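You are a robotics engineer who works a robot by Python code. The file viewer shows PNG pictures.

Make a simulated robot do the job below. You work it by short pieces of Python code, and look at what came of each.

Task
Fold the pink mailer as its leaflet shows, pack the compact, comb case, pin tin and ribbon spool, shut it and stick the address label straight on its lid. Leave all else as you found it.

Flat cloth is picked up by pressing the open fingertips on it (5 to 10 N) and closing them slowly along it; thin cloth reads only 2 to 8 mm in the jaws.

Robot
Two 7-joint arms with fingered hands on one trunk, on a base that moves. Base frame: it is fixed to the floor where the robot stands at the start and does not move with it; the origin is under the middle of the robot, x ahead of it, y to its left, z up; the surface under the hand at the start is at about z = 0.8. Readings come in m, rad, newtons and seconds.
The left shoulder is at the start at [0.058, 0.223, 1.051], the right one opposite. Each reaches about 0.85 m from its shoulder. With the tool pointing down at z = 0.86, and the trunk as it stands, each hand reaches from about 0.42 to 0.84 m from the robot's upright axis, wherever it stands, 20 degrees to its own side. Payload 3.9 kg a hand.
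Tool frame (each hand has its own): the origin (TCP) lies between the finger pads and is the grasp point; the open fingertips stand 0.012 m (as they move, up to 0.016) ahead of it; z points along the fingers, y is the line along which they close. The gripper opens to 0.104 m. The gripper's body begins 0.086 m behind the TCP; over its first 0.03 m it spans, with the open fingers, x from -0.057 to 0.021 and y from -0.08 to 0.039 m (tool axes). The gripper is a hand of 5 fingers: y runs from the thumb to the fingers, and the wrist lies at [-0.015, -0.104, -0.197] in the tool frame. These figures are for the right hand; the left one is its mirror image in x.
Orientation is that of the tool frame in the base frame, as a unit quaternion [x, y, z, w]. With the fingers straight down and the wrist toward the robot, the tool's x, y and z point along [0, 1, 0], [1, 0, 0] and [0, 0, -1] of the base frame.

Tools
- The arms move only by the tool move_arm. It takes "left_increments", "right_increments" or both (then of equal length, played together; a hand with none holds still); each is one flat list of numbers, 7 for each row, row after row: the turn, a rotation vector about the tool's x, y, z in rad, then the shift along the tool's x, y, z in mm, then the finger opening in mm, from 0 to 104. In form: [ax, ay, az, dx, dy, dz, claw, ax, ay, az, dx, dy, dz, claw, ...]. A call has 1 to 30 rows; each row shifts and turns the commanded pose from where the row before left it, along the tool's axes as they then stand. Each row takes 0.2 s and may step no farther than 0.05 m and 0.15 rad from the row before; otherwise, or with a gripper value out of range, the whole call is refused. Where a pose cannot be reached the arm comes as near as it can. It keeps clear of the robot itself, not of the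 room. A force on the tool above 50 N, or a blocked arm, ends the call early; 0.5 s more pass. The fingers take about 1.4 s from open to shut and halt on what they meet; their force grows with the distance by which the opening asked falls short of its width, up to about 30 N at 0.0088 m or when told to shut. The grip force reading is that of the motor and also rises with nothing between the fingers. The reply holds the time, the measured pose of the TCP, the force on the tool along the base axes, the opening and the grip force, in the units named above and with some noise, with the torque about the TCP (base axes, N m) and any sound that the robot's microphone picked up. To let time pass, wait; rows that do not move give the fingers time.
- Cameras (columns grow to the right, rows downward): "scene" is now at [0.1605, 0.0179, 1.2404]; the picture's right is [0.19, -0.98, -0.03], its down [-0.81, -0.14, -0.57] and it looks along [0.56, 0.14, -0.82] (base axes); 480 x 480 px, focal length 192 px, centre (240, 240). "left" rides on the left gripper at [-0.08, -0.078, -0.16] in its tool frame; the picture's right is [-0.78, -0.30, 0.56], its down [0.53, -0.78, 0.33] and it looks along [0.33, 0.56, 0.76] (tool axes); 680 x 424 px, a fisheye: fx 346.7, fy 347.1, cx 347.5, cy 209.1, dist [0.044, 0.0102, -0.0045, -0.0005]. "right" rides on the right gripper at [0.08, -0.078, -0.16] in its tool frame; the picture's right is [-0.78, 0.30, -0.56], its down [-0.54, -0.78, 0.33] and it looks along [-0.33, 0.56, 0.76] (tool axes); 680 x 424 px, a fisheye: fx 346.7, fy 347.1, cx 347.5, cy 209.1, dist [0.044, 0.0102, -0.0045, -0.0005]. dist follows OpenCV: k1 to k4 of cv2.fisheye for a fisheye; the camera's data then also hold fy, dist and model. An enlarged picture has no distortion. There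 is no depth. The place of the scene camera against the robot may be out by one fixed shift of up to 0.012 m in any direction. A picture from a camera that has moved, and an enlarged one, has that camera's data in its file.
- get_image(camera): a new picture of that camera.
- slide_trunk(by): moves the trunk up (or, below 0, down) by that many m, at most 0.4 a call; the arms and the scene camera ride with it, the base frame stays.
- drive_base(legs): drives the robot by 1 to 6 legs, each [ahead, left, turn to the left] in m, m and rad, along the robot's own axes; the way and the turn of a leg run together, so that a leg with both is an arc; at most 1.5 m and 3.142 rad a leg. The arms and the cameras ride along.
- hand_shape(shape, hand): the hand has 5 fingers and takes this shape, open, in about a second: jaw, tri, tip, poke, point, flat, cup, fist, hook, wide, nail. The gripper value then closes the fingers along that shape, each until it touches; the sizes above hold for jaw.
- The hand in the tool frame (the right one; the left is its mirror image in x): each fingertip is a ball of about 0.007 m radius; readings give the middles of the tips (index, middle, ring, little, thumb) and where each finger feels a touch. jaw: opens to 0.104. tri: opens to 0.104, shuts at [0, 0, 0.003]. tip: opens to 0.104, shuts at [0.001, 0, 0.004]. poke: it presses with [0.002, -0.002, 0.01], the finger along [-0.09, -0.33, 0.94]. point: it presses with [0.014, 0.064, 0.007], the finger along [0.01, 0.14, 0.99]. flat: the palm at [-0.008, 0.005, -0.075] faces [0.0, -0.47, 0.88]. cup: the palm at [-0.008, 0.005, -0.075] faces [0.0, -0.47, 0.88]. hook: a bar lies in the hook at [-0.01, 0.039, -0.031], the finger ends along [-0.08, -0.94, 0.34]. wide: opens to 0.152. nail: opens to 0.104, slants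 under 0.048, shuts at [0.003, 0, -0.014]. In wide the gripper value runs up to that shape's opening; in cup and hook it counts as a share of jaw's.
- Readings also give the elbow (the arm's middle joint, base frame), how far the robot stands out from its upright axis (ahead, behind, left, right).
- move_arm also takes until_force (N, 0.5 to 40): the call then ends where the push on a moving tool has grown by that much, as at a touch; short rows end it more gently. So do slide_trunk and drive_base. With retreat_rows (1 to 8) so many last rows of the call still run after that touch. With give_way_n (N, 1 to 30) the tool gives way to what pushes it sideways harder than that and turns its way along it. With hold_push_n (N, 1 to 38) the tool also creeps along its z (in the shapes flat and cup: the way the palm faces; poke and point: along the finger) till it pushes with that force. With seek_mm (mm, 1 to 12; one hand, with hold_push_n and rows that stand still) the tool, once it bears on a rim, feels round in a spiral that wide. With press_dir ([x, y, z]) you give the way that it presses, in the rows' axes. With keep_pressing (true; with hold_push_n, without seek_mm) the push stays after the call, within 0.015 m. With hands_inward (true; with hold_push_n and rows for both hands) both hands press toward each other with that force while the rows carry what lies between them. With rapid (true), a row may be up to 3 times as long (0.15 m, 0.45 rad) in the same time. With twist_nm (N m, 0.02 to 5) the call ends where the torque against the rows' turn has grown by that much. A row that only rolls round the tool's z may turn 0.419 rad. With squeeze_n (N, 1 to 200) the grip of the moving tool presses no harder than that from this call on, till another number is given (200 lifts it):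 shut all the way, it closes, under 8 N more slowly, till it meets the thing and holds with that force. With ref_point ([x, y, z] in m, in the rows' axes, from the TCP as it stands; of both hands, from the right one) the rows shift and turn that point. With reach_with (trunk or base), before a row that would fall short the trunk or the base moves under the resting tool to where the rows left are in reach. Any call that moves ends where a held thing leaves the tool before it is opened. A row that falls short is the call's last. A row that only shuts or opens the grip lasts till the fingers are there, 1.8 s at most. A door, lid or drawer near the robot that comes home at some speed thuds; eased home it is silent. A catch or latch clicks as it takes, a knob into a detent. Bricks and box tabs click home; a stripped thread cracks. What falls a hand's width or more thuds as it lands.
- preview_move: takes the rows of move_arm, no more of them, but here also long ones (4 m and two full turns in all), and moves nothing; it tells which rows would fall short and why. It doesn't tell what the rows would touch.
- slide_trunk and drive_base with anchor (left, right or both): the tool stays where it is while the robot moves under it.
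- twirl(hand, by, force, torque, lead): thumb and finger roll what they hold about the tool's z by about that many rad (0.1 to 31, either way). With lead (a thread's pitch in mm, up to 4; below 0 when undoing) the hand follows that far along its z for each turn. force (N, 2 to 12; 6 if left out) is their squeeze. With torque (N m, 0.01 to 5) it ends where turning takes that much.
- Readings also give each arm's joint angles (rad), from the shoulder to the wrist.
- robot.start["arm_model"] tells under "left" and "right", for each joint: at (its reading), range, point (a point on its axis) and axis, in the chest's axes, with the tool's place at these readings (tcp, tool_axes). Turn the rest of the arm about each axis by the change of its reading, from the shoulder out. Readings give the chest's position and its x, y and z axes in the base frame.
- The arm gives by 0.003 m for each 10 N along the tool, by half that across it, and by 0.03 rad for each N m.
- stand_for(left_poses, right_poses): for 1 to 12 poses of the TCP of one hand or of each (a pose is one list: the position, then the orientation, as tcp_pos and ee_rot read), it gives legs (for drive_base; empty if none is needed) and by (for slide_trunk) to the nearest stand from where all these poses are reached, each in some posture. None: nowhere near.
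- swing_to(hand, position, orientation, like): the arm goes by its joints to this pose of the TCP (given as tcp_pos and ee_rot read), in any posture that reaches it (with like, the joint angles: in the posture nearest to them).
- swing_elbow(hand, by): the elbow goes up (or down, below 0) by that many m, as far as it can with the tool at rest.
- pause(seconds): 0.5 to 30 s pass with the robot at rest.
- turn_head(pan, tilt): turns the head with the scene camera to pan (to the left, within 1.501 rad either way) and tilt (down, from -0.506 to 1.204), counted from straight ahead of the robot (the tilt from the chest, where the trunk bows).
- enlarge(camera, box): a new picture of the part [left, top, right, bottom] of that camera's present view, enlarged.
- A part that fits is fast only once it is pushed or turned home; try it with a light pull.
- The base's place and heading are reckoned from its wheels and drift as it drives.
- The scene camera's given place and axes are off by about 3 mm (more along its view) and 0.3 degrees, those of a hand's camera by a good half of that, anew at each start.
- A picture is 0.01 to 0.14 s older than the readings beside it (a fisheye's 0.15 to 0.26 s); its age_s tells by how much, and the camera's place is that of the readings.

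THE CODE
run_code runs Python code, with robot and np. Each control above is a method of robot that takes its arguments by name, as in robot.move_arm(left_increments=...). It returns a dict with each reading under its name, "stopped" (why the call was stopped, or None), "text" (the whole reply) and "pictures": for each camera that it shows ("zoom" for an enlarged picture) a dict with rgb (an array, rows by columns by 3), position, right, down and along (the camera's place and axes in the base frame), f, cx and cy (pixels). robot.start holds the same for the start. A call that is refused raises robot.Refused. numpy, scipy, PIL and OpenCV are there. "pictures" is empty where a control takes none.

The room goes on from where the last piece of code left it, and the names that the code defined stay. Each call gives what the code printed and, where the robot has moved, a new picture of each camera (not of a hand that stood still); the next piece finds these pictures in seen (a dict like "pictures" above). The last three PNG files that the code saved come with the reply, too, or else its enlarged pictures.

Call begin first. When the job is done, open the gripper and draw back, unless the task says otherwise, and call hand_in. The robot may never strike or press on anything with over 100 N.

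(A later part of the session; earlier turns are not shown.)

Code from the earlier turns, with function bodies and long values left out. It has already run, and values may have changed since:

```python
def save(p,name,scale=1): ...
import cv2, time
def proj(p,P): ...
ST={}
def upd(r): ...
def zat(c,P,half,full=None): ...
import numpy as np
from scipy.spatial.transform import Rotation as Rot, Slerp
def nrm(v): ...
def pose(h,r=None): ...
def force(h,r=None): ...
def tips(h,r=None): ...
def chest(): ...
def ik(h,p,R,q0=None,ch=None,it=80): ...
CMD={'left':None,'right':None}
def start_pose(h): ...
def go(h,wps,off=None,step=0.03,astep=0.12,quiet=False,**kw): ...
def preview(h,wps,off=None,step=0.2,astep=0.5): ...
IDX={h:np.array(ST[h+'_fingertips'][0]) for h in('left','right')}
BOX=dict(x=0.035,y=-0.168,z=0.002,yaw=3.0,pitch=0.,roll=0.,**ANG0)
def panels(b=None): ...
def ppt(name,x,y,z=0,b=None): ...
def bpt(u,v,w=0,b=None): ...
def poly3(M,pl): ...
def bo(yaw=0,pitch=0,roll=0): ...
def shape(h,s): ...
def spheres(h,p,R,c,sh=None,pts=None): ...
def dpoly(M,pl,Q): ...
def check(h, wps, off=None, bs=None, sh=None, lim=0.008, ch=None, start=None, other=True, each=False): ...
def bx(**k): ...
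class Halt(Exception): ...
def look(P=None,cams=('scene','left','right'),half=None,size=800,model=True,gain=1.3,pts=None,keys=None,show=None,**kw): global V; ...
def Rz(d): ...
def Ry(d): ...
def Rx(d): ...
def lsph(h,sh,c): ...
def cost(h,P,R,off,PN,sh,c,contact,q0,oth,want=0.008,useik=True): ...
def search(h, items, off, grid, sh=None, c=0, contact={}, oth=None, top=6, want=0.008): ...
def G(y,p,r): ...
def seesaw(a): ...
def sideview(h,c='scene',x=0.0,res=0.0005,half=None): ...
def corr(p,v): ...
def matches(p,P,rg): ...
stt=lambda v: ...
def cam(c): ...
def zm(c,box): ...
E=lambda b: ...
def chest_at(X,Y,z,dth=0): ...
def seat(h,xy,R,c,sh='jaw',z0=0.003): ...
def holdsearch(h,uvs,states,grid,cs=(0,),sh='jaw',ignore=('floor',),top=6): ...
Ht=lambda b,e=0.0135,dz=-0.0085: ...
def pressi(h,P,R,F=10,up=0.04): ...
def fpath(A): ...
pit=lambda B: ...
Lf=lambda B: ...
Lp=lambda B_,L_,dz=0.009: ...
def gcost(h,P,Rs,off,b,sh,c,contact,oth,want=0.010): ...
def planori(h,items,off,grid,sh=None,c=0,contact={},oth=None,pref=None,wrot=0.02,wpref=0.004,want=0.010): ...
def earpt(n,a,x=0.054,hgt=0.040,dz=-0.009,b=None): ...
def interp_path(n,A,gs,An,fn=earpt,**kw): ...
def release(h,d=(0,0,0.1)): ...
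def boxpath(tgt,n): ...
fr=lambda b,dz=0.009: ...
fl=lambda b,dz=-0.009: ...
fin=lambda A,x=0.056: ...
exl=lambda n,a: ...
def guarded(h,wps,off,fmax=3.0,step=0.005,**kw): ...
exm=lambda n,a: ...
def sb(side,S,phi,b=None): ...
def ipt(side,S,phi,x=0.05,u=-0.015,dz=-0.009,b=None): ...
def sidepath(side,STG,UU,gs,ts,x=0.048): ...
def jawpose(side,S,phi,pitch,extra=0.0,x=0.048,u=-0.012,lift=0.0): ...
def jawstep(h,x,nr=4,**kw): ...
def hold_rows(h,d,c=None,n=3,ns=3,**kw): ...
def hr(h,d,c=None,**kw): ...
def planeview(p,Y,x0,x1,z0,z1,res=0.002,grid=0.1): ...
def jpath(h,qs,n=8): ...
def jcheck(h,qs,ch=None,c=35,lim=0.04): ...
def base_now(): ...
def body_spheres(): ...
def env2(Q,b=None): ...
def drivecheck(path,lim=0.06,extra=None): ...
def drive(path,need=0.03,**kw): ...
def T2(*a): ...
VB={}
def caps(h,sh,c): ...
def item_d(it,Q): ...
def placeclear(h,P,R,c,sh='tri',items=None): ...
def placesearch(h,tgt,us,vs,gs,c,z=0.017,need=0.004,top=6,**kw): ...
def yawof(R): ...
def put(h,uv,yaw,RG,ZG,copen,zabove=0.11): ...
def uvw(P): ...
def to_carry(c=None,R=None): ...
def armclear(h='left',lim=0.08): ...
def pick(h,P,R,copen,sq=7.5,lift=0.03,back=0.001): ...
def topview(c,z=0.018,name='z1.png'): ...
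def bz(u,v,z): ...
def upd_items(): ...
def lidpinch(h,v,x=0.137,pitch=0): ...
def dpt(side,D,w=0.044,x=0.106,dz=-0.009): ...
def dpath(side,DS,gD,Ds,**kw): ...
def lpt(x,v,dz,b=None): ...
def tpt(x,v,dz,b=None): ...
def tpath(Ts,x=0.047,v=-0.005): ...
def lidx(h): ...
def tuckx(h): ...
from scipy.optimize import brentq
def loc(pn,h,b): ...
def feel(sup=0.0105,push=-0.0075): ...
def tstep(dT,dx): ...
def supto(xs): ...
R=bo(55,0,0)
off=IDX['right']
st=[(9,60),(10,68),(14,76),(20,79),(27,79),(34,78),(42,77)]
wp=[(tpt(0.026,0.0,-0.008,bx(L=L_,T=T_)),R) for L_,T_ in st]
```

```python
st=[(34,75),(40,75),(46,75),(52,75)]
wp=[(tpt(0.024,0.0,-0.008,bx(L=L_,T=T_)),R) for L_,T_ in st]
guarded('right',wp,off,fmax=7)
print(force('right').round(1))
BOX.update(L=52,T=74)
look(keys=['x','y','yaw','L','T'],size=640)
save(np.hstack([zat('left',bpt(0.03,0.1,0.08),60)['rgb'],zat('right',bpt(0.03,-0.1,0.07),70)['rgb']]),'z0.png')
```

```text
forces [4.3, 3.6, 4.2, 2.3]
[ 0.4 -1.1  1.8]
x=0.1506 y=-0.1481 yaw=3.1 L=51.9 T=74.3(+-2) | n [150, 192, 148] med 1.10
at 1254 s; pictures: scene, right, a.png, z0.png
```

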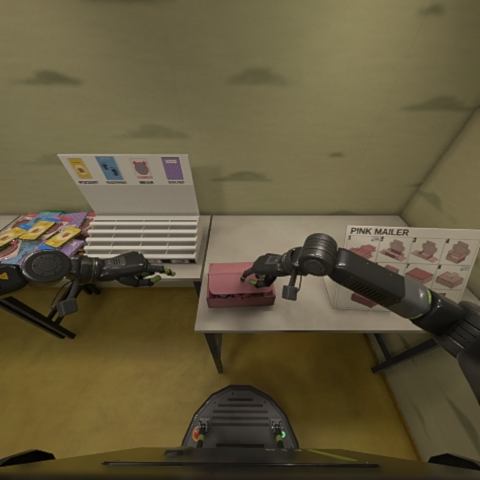

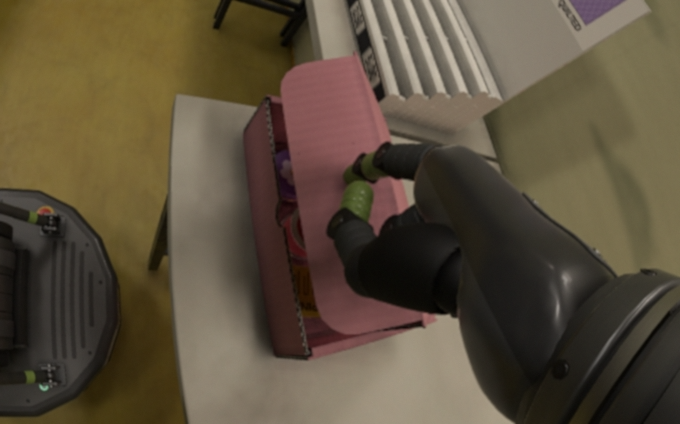

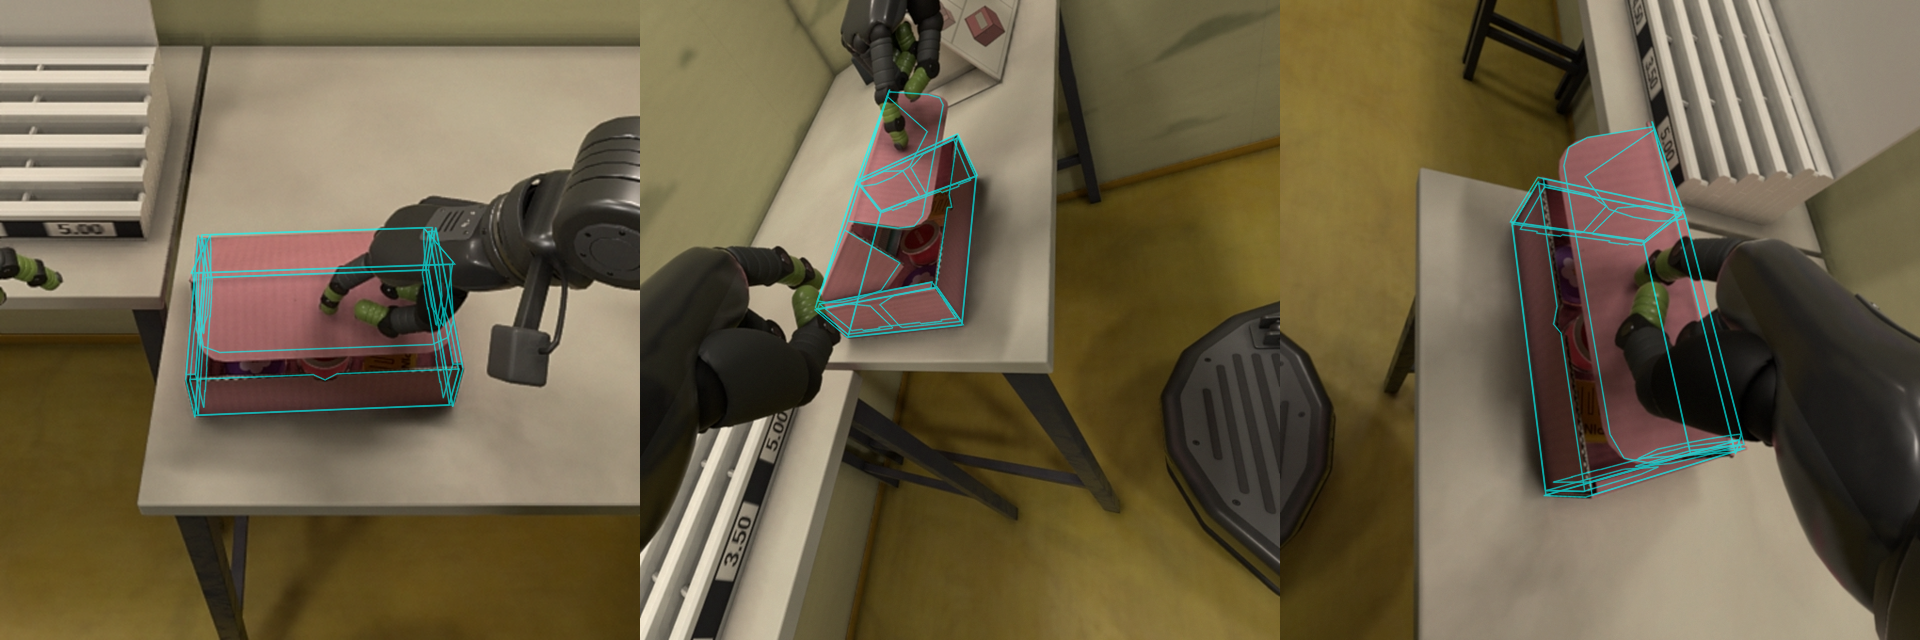

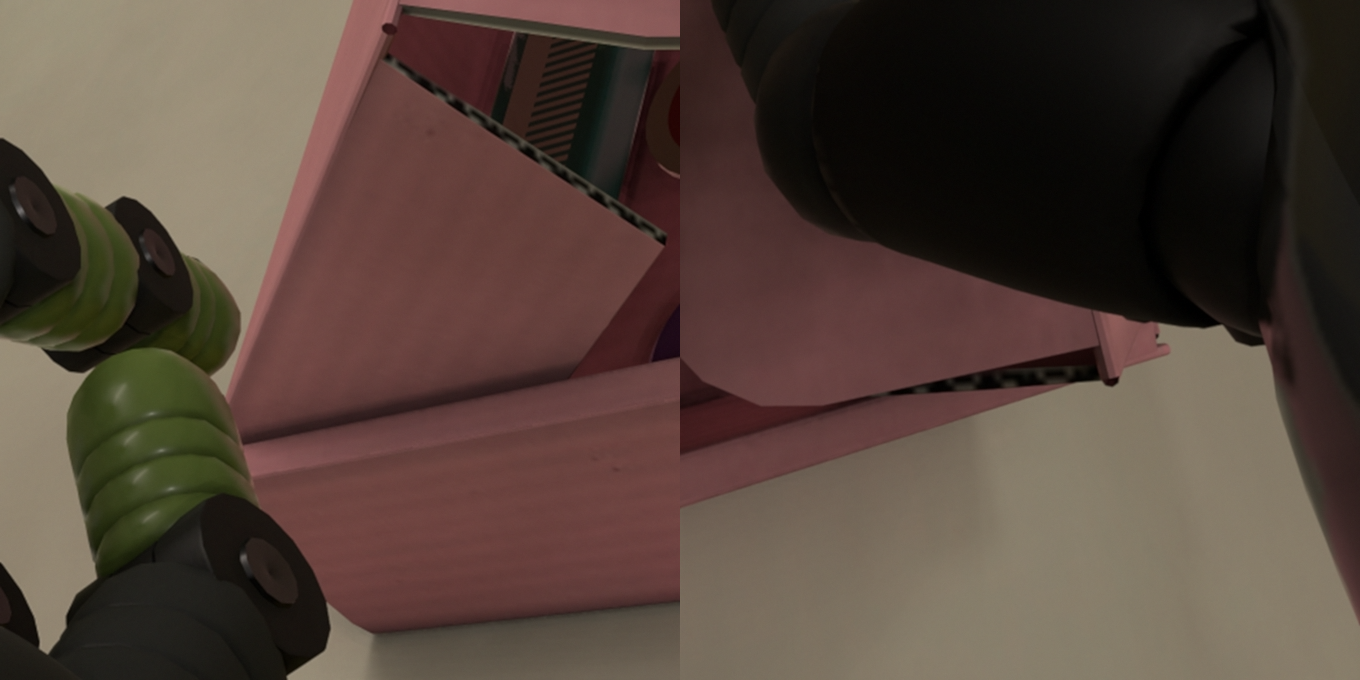

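```python
st=[(47,73),(41,70),(35,66),(30,62)]
wp=[(tpt(0.024,0.0,-0.009,bx(L=L_,T=T_)),R) for L_,T_ in st]
wp.append((wp[-1][0]+[-0.015,-0.005,0.04],R)); wp.append((wp[-1][0]+[-0.04,-0.08,0.03],bo(35,5,0)))
go('right',wp[:5],off,step=0.007,quiet=True); go('right',wp[5:],off,quiet=True)
shape('right','jaw')
BOX.update(L=35,T=65)
look(keys=['x','y','yaw','L','T'],size=640)
```

```text
x=0.1531 y=-0.1476 yaw=2.7 L=33.1 T=64.0 | n [198, 309, 256] med 0.70
at 1261 s; pictures: scene, right, a.png
```

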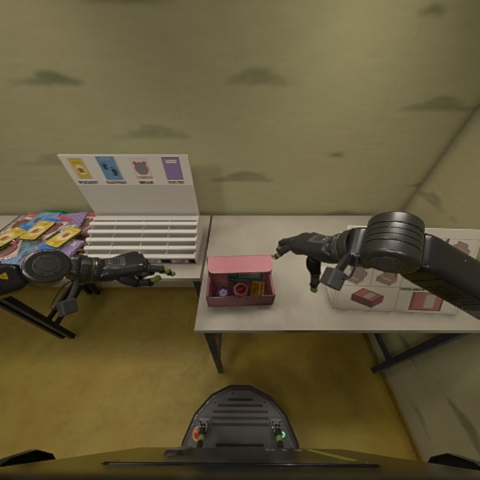

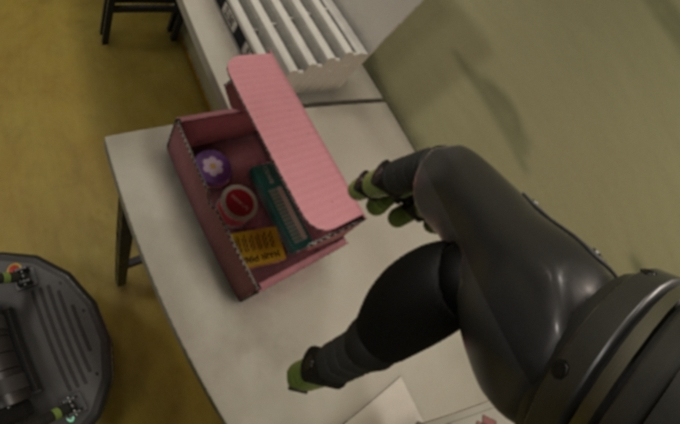

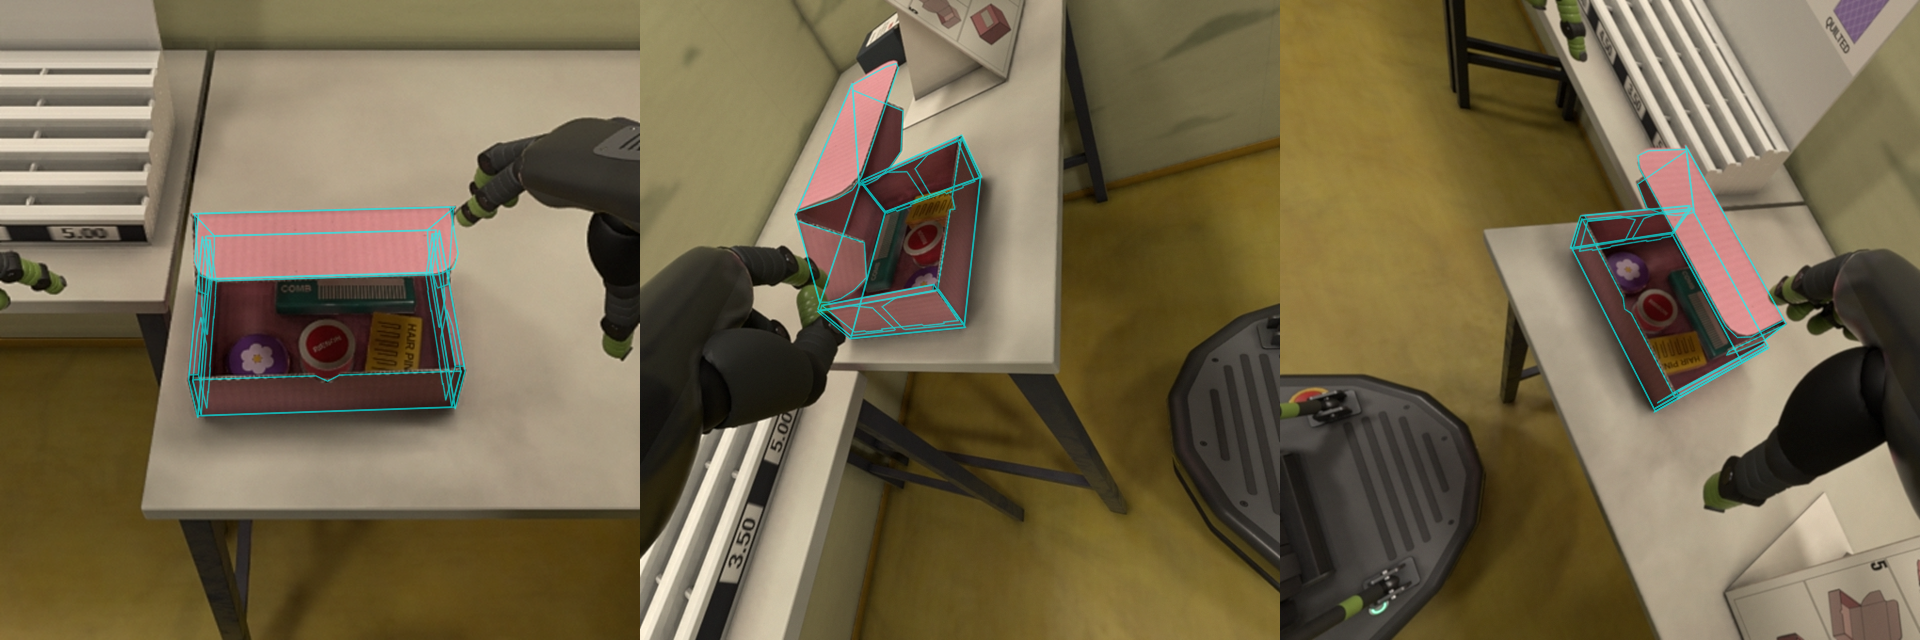

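```python
def cornerpose(L_,T_,xt=0.032,c=50,v=0.0):
    b=bx(L=L_,T=T_); Pt=tpt(xt,v,-0.0092,b); d=c/1000+0.0145
    xf=brentq(lambda x:np.linalg.norm(lpt(x,v,-0.009,b)-Pt)-d,0.05,0.15); Pf=lpt(xf,v,-0.009,b)
    y=nrm(Pf-Pt); x=Rz(BOX['yaw'])@[0,1,0]; z=np.cross(x,y)
    return ((Pt+Pf)/2-z*0.003,np.array([x,y,z]).T,c),xf,np.degrees(np.arcsin(y[2]))
CS=[(33,63),(42,66),(50,74),(55,86),(59,96),(62,102),(65,104),(68,103),(71,101)]
for L_,T_ in CS:
    w,xf,pt=cornerpose(L_,T_); tip=uvw(tpt(0.0616,0,-0.0015,bx(L=L_,T=T_))); print(L_,T_,'xf %.3f pitch %.0f'%(xf,pt),'tip',tip.round(4),'thumb',uvw(tpt(0.032,0,-0.0092,bx(L=L_,T=T_))).round(4))
print('front top',uvw(ppt('F',0.0685,0.05,0)),uvw(ppt('F',0.0685,0.05,0.0015)))
Pb=bz(0.0765+0.009+0.001,0.012,0.048)
oths=[spheres('right',*cornerpose(L_,T_)[0],'jaw') for L_,T_ in CS[::4]]
oth=tuple(np.concatenate([o[i] for o in oths]) for i in range(3))
res=[]
for g in G(range(-110,-49,10),range(-10,41,10),range(-40,1,10)):
    R=bo(*g); C=gcost('left',Pb,np.array([R]),IDX['left'],BOX,'point',0,{'B':'I'},oth,0.008)[0]
    if C<30:
        q,e,m,pts=ik('left',Pb-R@IDX['left'],R,None,None,40); res.append((round(C,1),g,round(e,3),round(m,2)))
res.sort(key=lambda r:r[0]+1000*r[2]+20*max(0,0.5-r[3])); print(res[:10])
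```

```text
33 63 xf 0.113 pitch -27 tip [-0.0608  0.      0.1909] thumb [-0.0319  0.      0.2009]
42 66 xf 0.113 pitch -17 tip [-0.0773 -0.      0.1647] thumb [-0.0511 -0.      0.1805]
50 74 xf 0.111 pitch -6 tip [-0.085   0.      0.1347] thumb [-0.0642 -0.      0.1571]
55 86 xf 0.107 pitch 2 tip [-0.0814  0.      0.1108] thumb [-0.068   0.      0.1383]
59 96 xf 0.102 pitch 8 tip [-0.0748  0.      0.0938] thumb [-0.0685  0.      0.1238]
62 102 xf 0.099 pitch 11 tip [-0.0699  0.      0.0835] thumb [-0.0683 -0.      0.114 ]
65 104 xf 0.098 pitch 14 tip [-0.0683 -0.      0.0752] thumb [-0.0694  0.      0.1058]
68 103 xf 0.099 pitch 17 tip [-0.0694 -0.      0.0678] thumb [-0.0716 -0.      0.0983]
71 101 xf 0.100 pitch 20 tip [-0.0712 -0.      0.0606] thumb [-0.0739  0.      0.091 ]
front top [-0.0761 -0.05    0.07  ] [-0.0746 -0.05    0.07  ]
[(np.float64(14.2), (-100, -10, -10), np.float64(0.053), 0.13), (np.float64(0.1), (-90, -10, -20), np.float64(0.071), 0.17), (np.float64(12.8), (-100, 0, -10), np.float64(0.058), 0.14), (np.float64(17.4), (-110, -10, -10), np.float64(0.076), 0.18), (np.float64(9.9), (-110, 0, -10), np.float64(0.088), 0.21), (np.float64(0.5), (-100, -10, -20), np.float64(0.098), 0.24), (np.float64(0.0), (-90, -10, -30), np.float64(0.116), 0.28), (np.float64(1.4), (-110, -10, -20), np.float64(0.122), 0.3), (np.float64(0.4), (-110, 0, -20), np.float64(0.129), 0.31), (np.float64(0.0), (-100, -10, -30), np.float64(0.144), 0.33)]
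at 1261 s; pictures: none, as the robot has not moved
```

```python
X,Y,d=base_now(); res=[]
ub=Rz(BOX['yaw'])@[1,0,0]
for g in G(range(-100,-49,10),range(-10,31,10),range(-20,11,10)):
    R=bo(*g); N,Q,Rr=spheres('left',np.zeros(3),R,0,'tri'); z0=0.05
    m=(Q[:,2]+z0)<0.066; i=np.where(m)[0][np.argmin((Q@ub-Rr)[m])]
    P=bz(0.0765,0.012,z0); P=P-ub*((Q@ub-Rr)[i])-Rz(BOX['yaw'])@[0,(Rz(-BOX['yaw'])@Q[i])[1],0]
    Qw=Q+P; dl=(dpoly(*panels(BOX)['L'],Qw)-0.0015-Rr).min(); do=(np.linalg.norm(Qw[:,None]-oth[1][None,::2],axis=2)-oth[2][None,::2]-Rr[:,None]).min()
    if dl<0.001 or do<0.015: continue
    for zc in (0.467,0.40,0.34):
        q,e,mg,pts=ik('left',P,R,None,chest_at(X,Y,zc,d),40); res.append((g,zc,str(N[i]),round(float(Q[i,2]+z0),3),round(dl,3),round(do,3),round(e,3),round(mg,2),P.round(4)))
res.sort(key=lambda r:-r[7]+30*r[6])
for r_ in res[:12]: print(r_)
```

```text
((-80, 30, -20), 0.34, 'I', 0.052, np.float64(0.001), np.float64(0.071), np.float64(0.0), 0.84, array([ 0.2428, -0.1228,  0.05  ]))
((-80, 10, -10), 0.34, 'I', 0.049, np.float64(0.001), np.float64(0.052), np.float64(0.0), 0.78, array([ 0.2436, -0.1233,  0.05  ]))
((-80, 20, -20), 0.34, 'I', 0.051, np.float64(0.003), np.float64(0.068), np.float64(0.0), 0.78, array([ 0.2432, -0.1229,  0.05  ]))
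((-70, 10, -20), 0.34, 'I', 0.05, np.float64(0.001), np.float64(0.066), np.float64(0.0), 0.75, array([ 0.2421, -0.1221,  0.05  ]))
((-70, 10, -20), 0.4, 'I', 0.05, np.float64(0.001), np.float64(0.066), np.float64(0.0), 0.7, array([ 0.2421, -0.1221,  0.05  ]))
((-80, 0, -10), 0.34, 'I', 0.048, np.float64(0.002), np.float64(0.05), np.float64(0.0), 0.69, array([ 0.2439, -0.1238,  0.05  ]))
((-80, 10, -10), 0.4, 'I', 0.049, np.float64(0.001), np.float64(0.052), np.float64(0.0), 0.69, array([ 0.2436, -0.1233,  0.05  ]))
((-80, 10, -20), 0.34, 'I', 0.05, np.float64(0.004), np.float64(0.065), np.float64(0.0), 0.68, array([ 0.2437, -0.1232,  0.05  ]))
((-70, 0, -20), 0.34, 'I', 0.049, np.float64(0.003), np.float64(0.052), np.float64(0.0), 0.66, array([ 0.2427, -0.1225,  0.05  ]))
((-80, 0, -10), 0.4, 'I', 0.048, np.float64(0.002), np.float64(0.05), np.float64(0.0), 0.59, array([ 0.2439, -0.1238,  0.05  ]))
((-80, -10, -10), 0.34, 'I', 0.047, np.float64(0.003), np.float64(0.025), np.float64(0.0), 0.57, array([ 0.2443, -0.1245,  0.05  ]))
((-80, 30, -20), 0.4, 'I', 0.052, np.float64(0.001), np.float64(0.071), np.float64(0.0), 0.57, array([ 0.2428, -0.1228,  0.05  ]))
at 1261 s; pictures: none, as the robot has not moved
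```

```python
shape('left','tri'); go('left',[(None,None,0,1),(None,None,0,3)],quiet=True,squeeze_n=10)
r=upd(robot.slide_trunk(by=-0.085,anchor='both')); CMD['left']=CMD['right']=None
print(r['stopped'],chest()[0]); armclear('left'); armclear('right')
upd(robot.turn_head(pan=0.0,tilt=0.7))
look(keys=['x','y','yaw','L','T'],size=640)
def backpose(g,v=0.012,z0=0.05,gap=0.0):
    R=bo(*g); ub=Rz(BOX['yaw'])@[1,0,0]; N,Q,Rr=spheres('left',np.zeros(3),R,0,'tri')
    m=(Q[:,2]+z0)<0.066; i=np.where(m)[0][np.argmin((Q@ub-Rr)[m])]
    P=bz(0.0765+gap,v,z0); return P-ub*((Q@ub-Rr)[i])-Rz(BOX['yaw'])@[0,(Rz(-BOX['yaw'])@Q[i])[1],0],R
Pb,Rb=backpose((-80,5,-12),gap=0.002)
wl=[([0.17,0.04,0.2],bo(-70,5,-5),0),([0.25,-0.02,0.16],Rb,0),(Pb+[0.012,0.02,0.06],Rb,0),(Pb+[0.008,0,0],Rb,0)]
check('left',wl+[(Pb,Rb,0)],lim=0.015)
w0=cornerpose(33,63)[0]
check('right',[(w0[0]+[0,0,0.05],w0[1],50),w0]+[cornerpose(L_,T_)[0] for L_,T_ in CS[1:]],bs=[BOX]*2+[bx(L=L_,T=T_) for L_,T_ in CS[1:]],lim=0.006,other=spheres('left',Pb,Rb,0,'tri'))
```

```text
None [-0.3476 -0.1503  0.38  ]
elbow [-0.273  0.397  0.388] [ 2.12  1.51 -2.21  2.14 -1.12  0.63  2.49] {}
elbow [-0.103 -0.621  0.301] [ 1.17  0.9  -0.72  2.38  1.28 -1.53  0.63] {'box:M': 78}
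x=0.1535 y=-0.1472 yaw=2.8 L=33.0 T=63.6 | n [236, 331, 257] med 0.76
0 ok m0.44 
1 ok m0.65 
2 ok m0.67 
3 ok m0.59 B:I=9 L:I=11 B:T=14 L:T=14
4 ok m0.63 B:I=1 L:I=4 B:T=6 L:T=6
0 ok m0.21 
1 ok m0.55 L:I=-1 L:M=-1 T:T=-1 L:R=3
2 ok m0.63 T:T=-1 L:M=-1 L:I=-1 L:R=3
3 ok m0.62 T:T=-1 L:M=-1 L:I=-1 L:R=2
4 ok m0.53 T:T=-1 L:I=-1 L:M=-1 L:R=2
5 ok m0.47 T:T=-1 L:I=-1 L:M=-1 L:R=2
6 ok m0.45 T:T=-1 L:M=-1 L:I=-1 L:R=2
7 ok m0.43 T:T=-1 L:I=-1 L:M=-1 L:R=2
8 ok m0.41 T:T=-1 L:I=-1 L:M=-1 L:R=2
9 ok m0.37 T:T=-1 L:M=-1 L:I=-1 L:R=2
at 1272 s; pictures: scene, a.png
```

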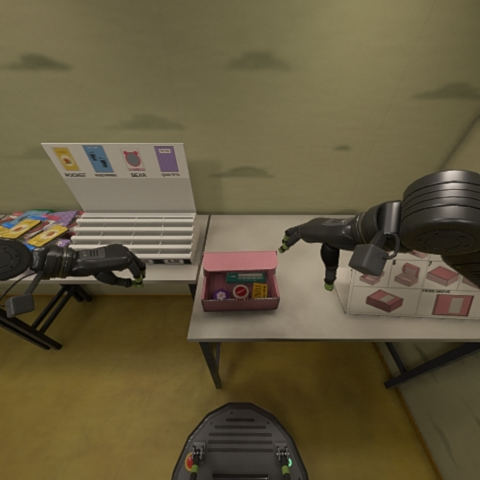

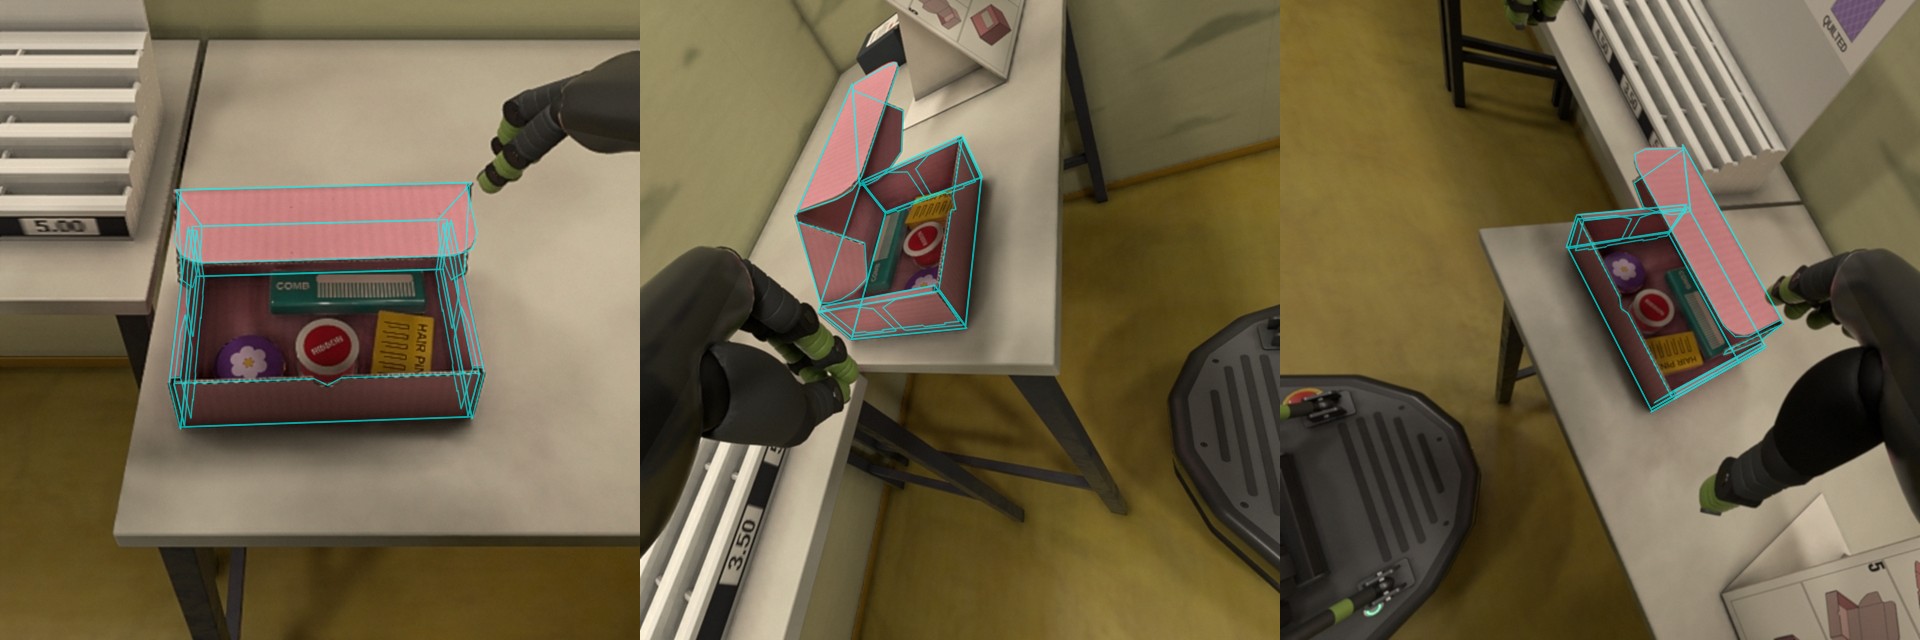

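```python
print(preview('left',wl+[(Pb,Rb,0)])[:400])
go('left',wl[:2]); armclear('left')
```

```text
every row is in reach
left fingertips at the last pose, as now bent (base frame): [[0.405, 0.42, 0.847], [0.42, 0.428, 0.845], [0.441, 0.453, 0.907], [0.451, 0.46, 0.909], [0.41, 0.429, 0.847]]
t=1277.4 | L p=[ 0.2502 -0.0198  0.1578] F=[ 0.9 -0.6  1.1] gap=0.0 gf=10.1
elbow [-0.007  0.208  0.39 ] [ 1.68  0.48 -1.89  0.91 -0.58  1.17  2.04] {'display:L': 73, 'box:I': 52}
at 1277 s; pictures: scene, left
```

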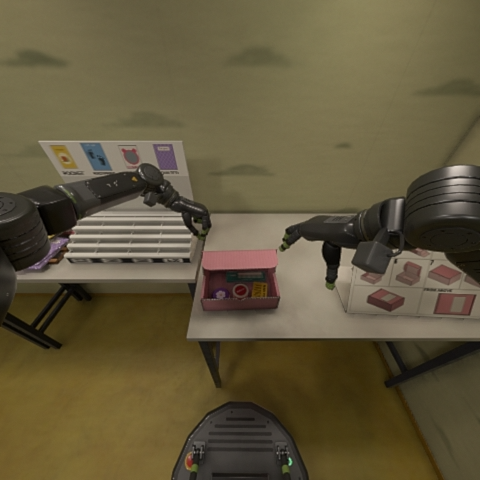

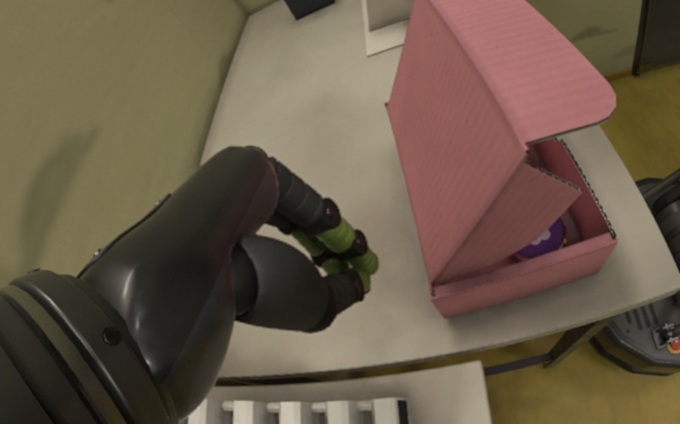

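```python
go('left',wl[2:],step=0.02,quiet=True)
go('left',[(Pb,Rb,0)],step=0.002); armclear('left')
w0=cornerpose(31,60)[0]
go('right',[(w0[0]+[-0.03,-0.04,0.06],bo(15,-15,0),50),(w0[0]+[0,0,0.03],w0[1],50),(None,None,50,3)],quiet=True); armclear('right')
look(keys=['x','y','yaw','L','T'],size=640)
```

```text
t=1283.6 | L p=[ 0.2461 -0.1235  0.0508] F=[-1.  -0.3  0.1] gap=0.0 gf=9.6
elbow [0.01  0.133 0.329] [ 1.48  0.25 -1.89  0.79 -0.61  0.97  2.03] {'table:M': 38, 'display:W': 72, 'legL:T': 47, 'box:I': 1}
elbow [ 0.018 -0.414  0.378] [ 1.58  0.19 -1.31  1.32  1.38 -1.76  1.06] {'box:M': 21}
x=0.1518 y=-0.1470 yaw=2.6 L=32.7 T=57.3(+-2) | n [236, 50, 62] med 0.99
at 1286 s; pictures: scene, right, left, a.png
```

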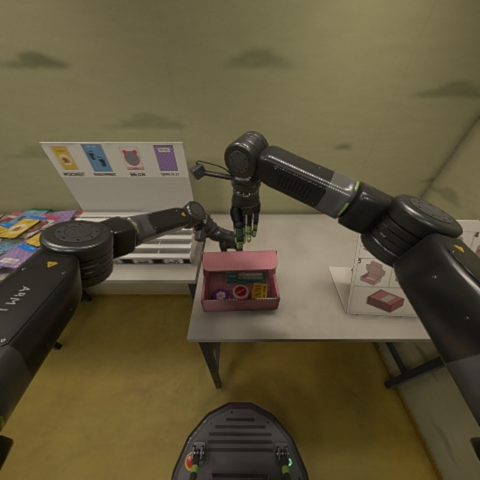

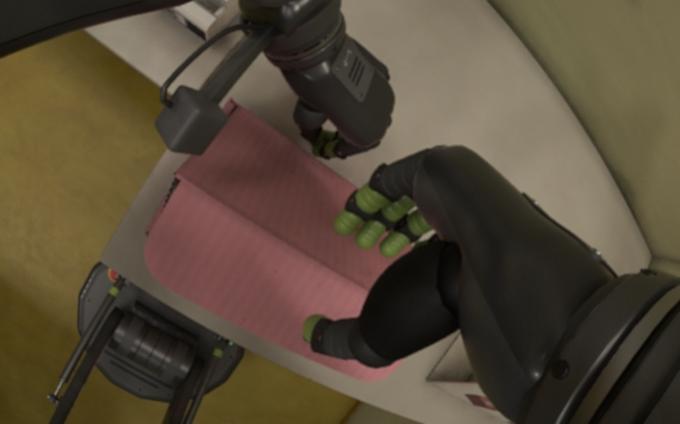

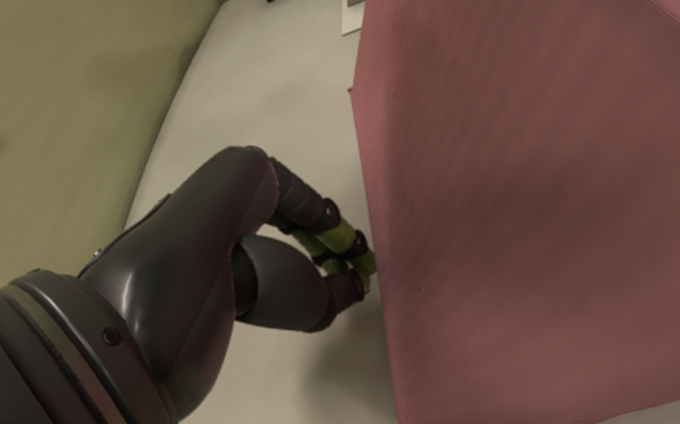

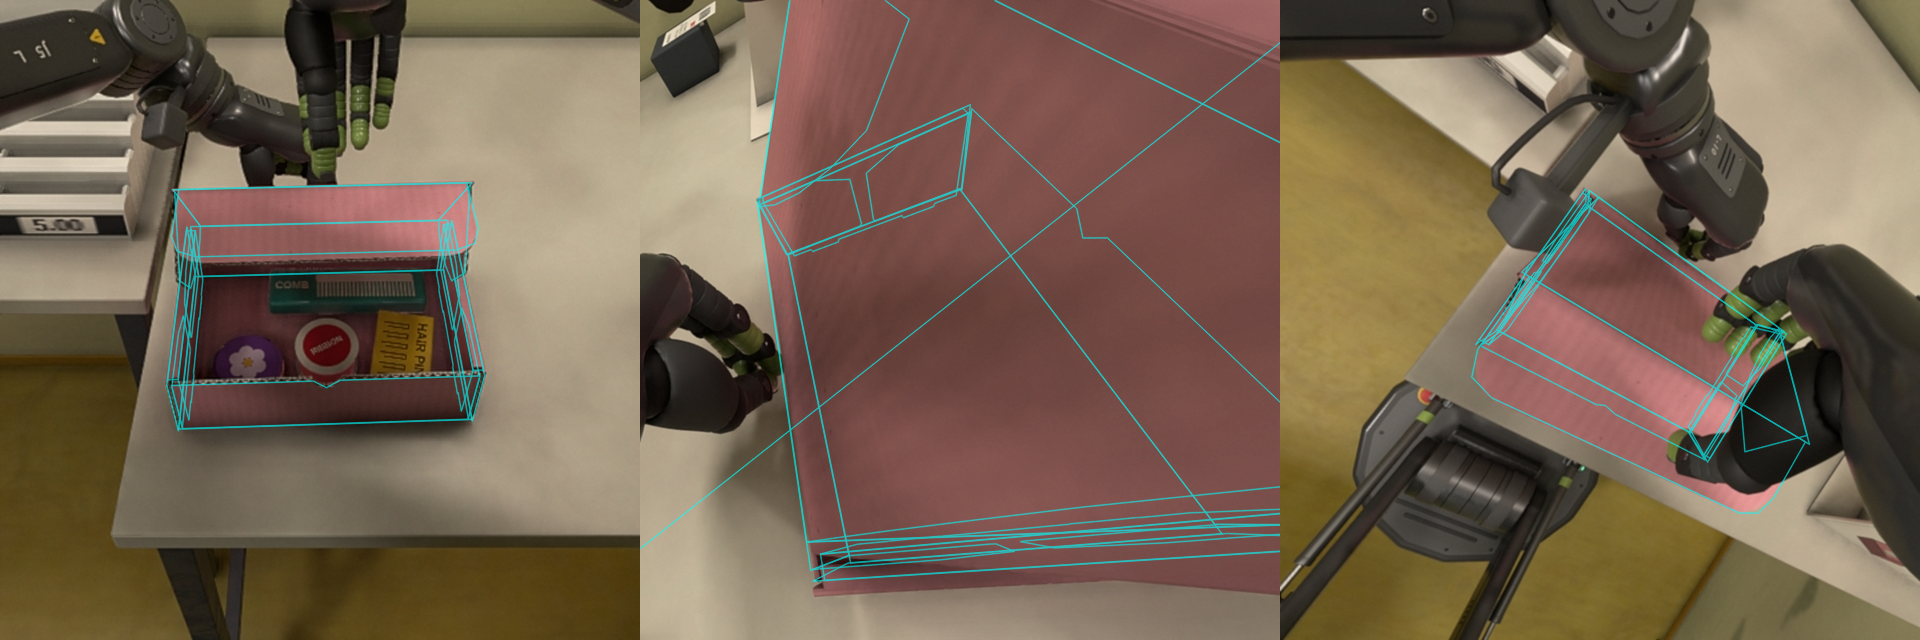

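```python
BOX.update(x=0.1532,y=-0.1472,yaw=2.7,L=33,T=63.6)
def cgo(states,fmax=12,**kw):
    for L_,T_ in states:
        w=cornerpose(L_,T_,**kw)[0]
        r=go('right',[w,(None,None,None,2)],step=0.005,astep=0.06,quiet=True,keep=True)
        print((L_,T_),'R',force('right').round(1),'L',force('left').round(1),r.get('heard',''))
        if np.linalg.norm(force('right'))>fmax: raise Halt('force')
cgo([(33,63),(42,66),(50,74),(55,86),(58,96)])
BOX.update(L=58,T=94)
look(keys=['x','y','yaw','L','T'],size=640,cams=('scene','right'))
save(zat('right',bpt(-0.07,0.06,0.08),90),'z0.png')
```

```text
(33, 63) R [-0.4 -0.4  0.5] L [0.4 0.1 0.2] 
(42, 66) R [ 0.  -0.3  0.4] L [-0.1  0.   1.2] 
(50, 74) R [-1.6 -1.6  2. ] L [-0.5  0.4 -0.1] 
(55, 86) R [-1.1  0.4  2.1] L [0.2 0.7 0.4] 
(58, 96) R [-3.6 -0.4  2.3] L [ 2.9 -0.1  0.1] 
x=0.1569 y=-0.1477 yaw=2.6 L=61.6 T=76.6 | n [123, 153] med 0.84
at 1294 s; pictures: scene, right, a.png, z0.png
```

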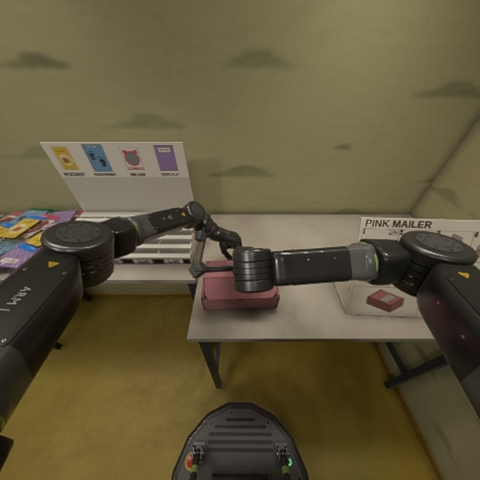

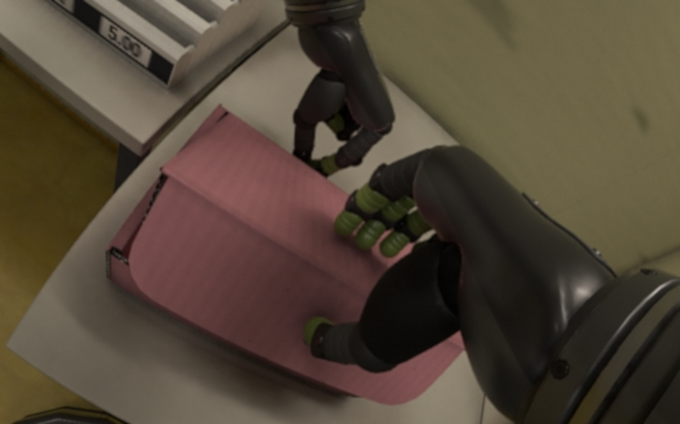

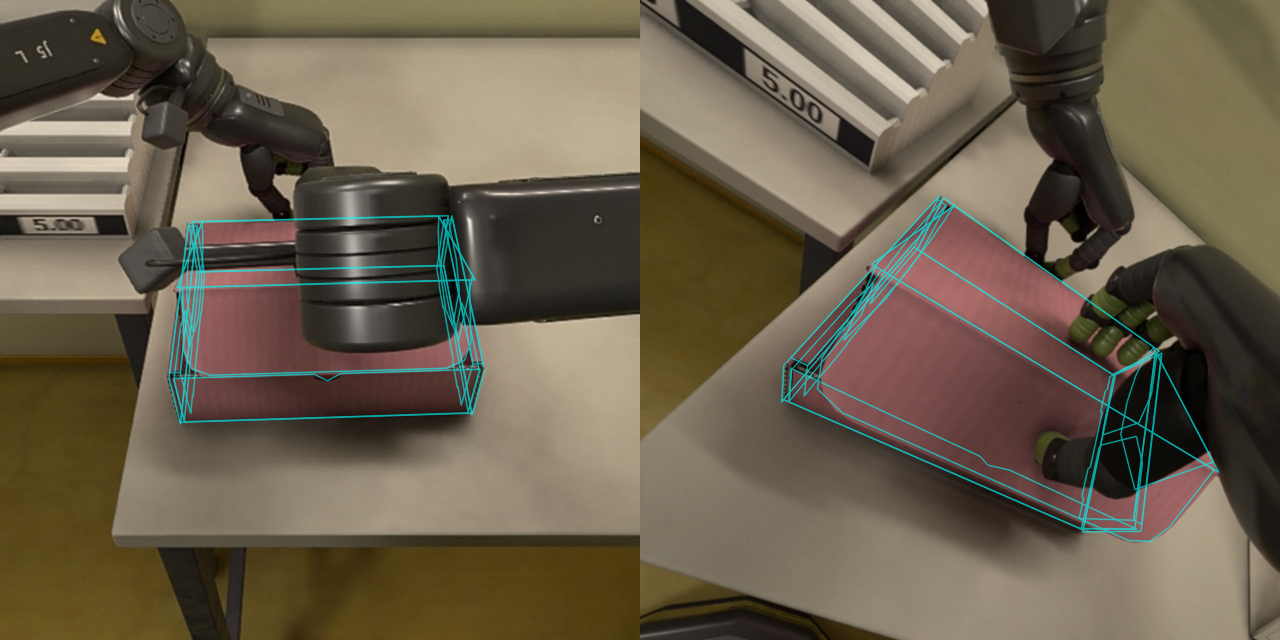

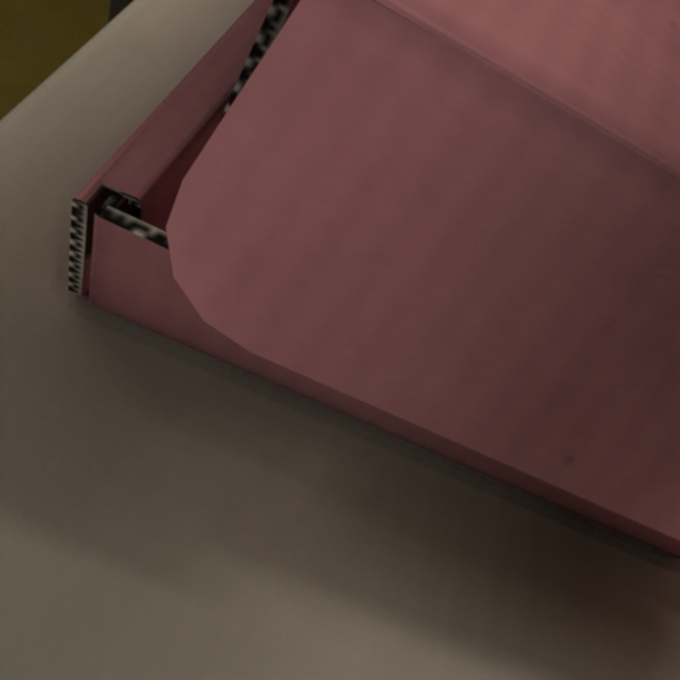

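```python
def locp(pn,P,b=None): M=panels(b)[pn][0]; return (M[:3,:3].T@(P-M[:3,3])).round(4)
tp_=tips('right'); print('thumb in tuck',locp('T',tp_[4]),'uvw',uvw(tp_[4]).round(4),'index in lid',locp('L',tp_[0]),locp('L',tp_[1]))
print('tip',uvw(tpt(0.0616,0,-0.0015)).round(4), 'gap',ST['right_finger_gap'],ST.get('right_touch'))
print('cmd-meas',(start_pose('right')[0]-pose('right')[0]).round(4))
f=zat('right',bpt(-0.05,0.1,0.10),70); save(f,'z0.png'); VB['k']=f
f2=zat('scene',bpt(-0.06,0.08,0.09),25); save(f2,'z1.png',1.5); VB['k2']=f2
```

```text
thumb in tuck [ 0.0308  0.0001 -0.0053] uvw [-0.0744  0.0001  0.1241] index in lid [ 0.1043  0.0061 -0.0101] [ 0.1037 -0.0119 -0.0103]
tip [-0.0928  0.      0.099 ] gap 0.0507 [None, None, None, None, [-0.0006, -0.0302, 0.0074]]
cmd-meas [0.0012 0.0005 0.0017]
at 1294 s; pictures: z0.png, z1.png
```

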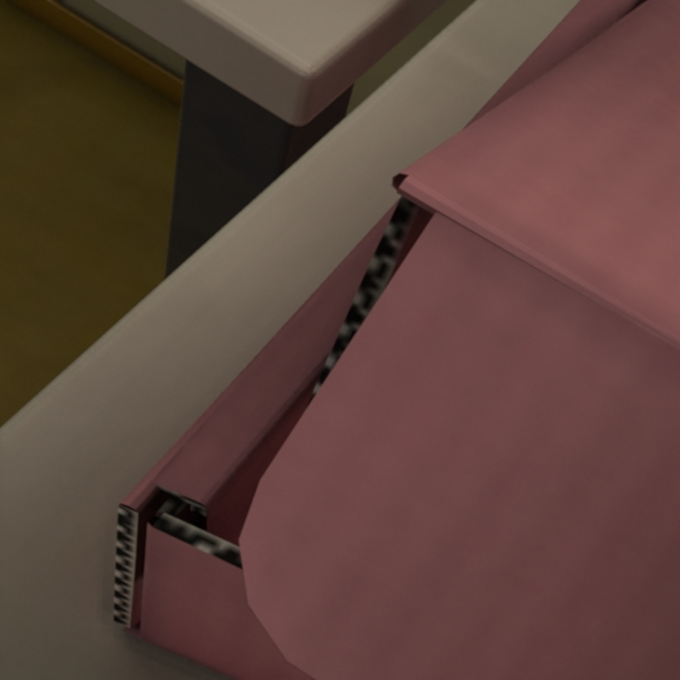

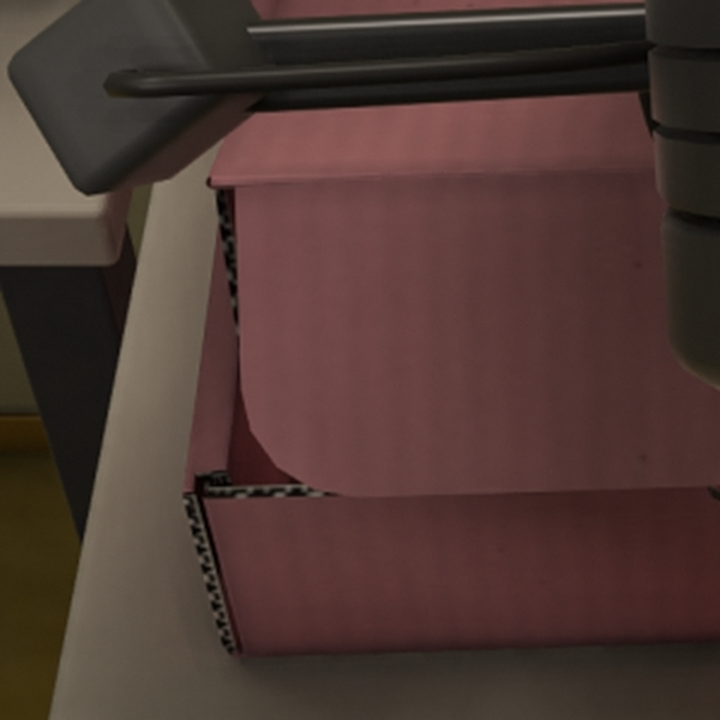

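```python
def rstep(du,dw,dp=0.0):
    p,R=start_pose('right'); th=p+R@np.array([0,-0.032,0.003]); R1=Rot.from_rotvec(-np.radians(dp)*(Rz(BOX['yaw'])@[0,1,0])).as_matrix()@R
    r=go('right',[(th+Rz(BOX['yaw'])@[du,0,dw],R1,None,3),(None,None,None,2)],np.array([0,-0.032,0.003]),step=0.003,quiet=True,keep=True)
    print('R',force('right').round(1),'L',force('left').round(1),r.get('heard',''),'thumb',uvw(tips('right')[4]).round(4),[t is not None for t in ST.get('right_touch',[])])
def tuckview():
    a=zat('right',bpt(-0.065,0.085,0.085),60); b=zat('scene',bpt(-0.06,0.075,0.09),25); VB['k']=a; VB['k2']=b
    ims=[]
    for p_ in (a,b):
        im=np.clip(p_['rgb']*1.5,0,255).astype(np.uint8); s=680/im.shape[0]; im=cv2.resize(im,(680,680))
        for k in ('T','F','L','TL'):
            M,pl=panels(BOX)[k]; A=poly3(M,pl)-M[:3,2]*0.0015; uv=(proj(p_,A)*s).round().astype(np.int32); cv2.polylines(im,[uv],True,(0,255,255),1)
        ims.append(im)
    save(np.hstack(ims),'z0.png')
rstep(0.005,-0.002,2)
BOX.update(T=BOX['T']+14)
look(keys=['x','y','yaw','L','T'],size=640,cams=('scene','right'))
print('thumb in tuck',locp('T',tips('right')[4]),'tip',uvw(tpt(0.0616,0,-0.0015)).round(4)); tuckview()
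```

```text
R [-5.5 -0.9  2.3] L [ 2.8  0.3 -0.6]  thumb [-0.0692  0.0002  0.1224] [False, False, False, False, True]
x=0.1577 y=-0.1466 yaw=3.0 L=61.9 T=85.5(+-2) | n [124, 159] med 0.77
thumb in tuck [ 0.0275 -0.0003 -0.0058] tip [-0.0856 -0.      0.0917]
at 1295 s; pictures: scene, right, a.png, z0.png
```

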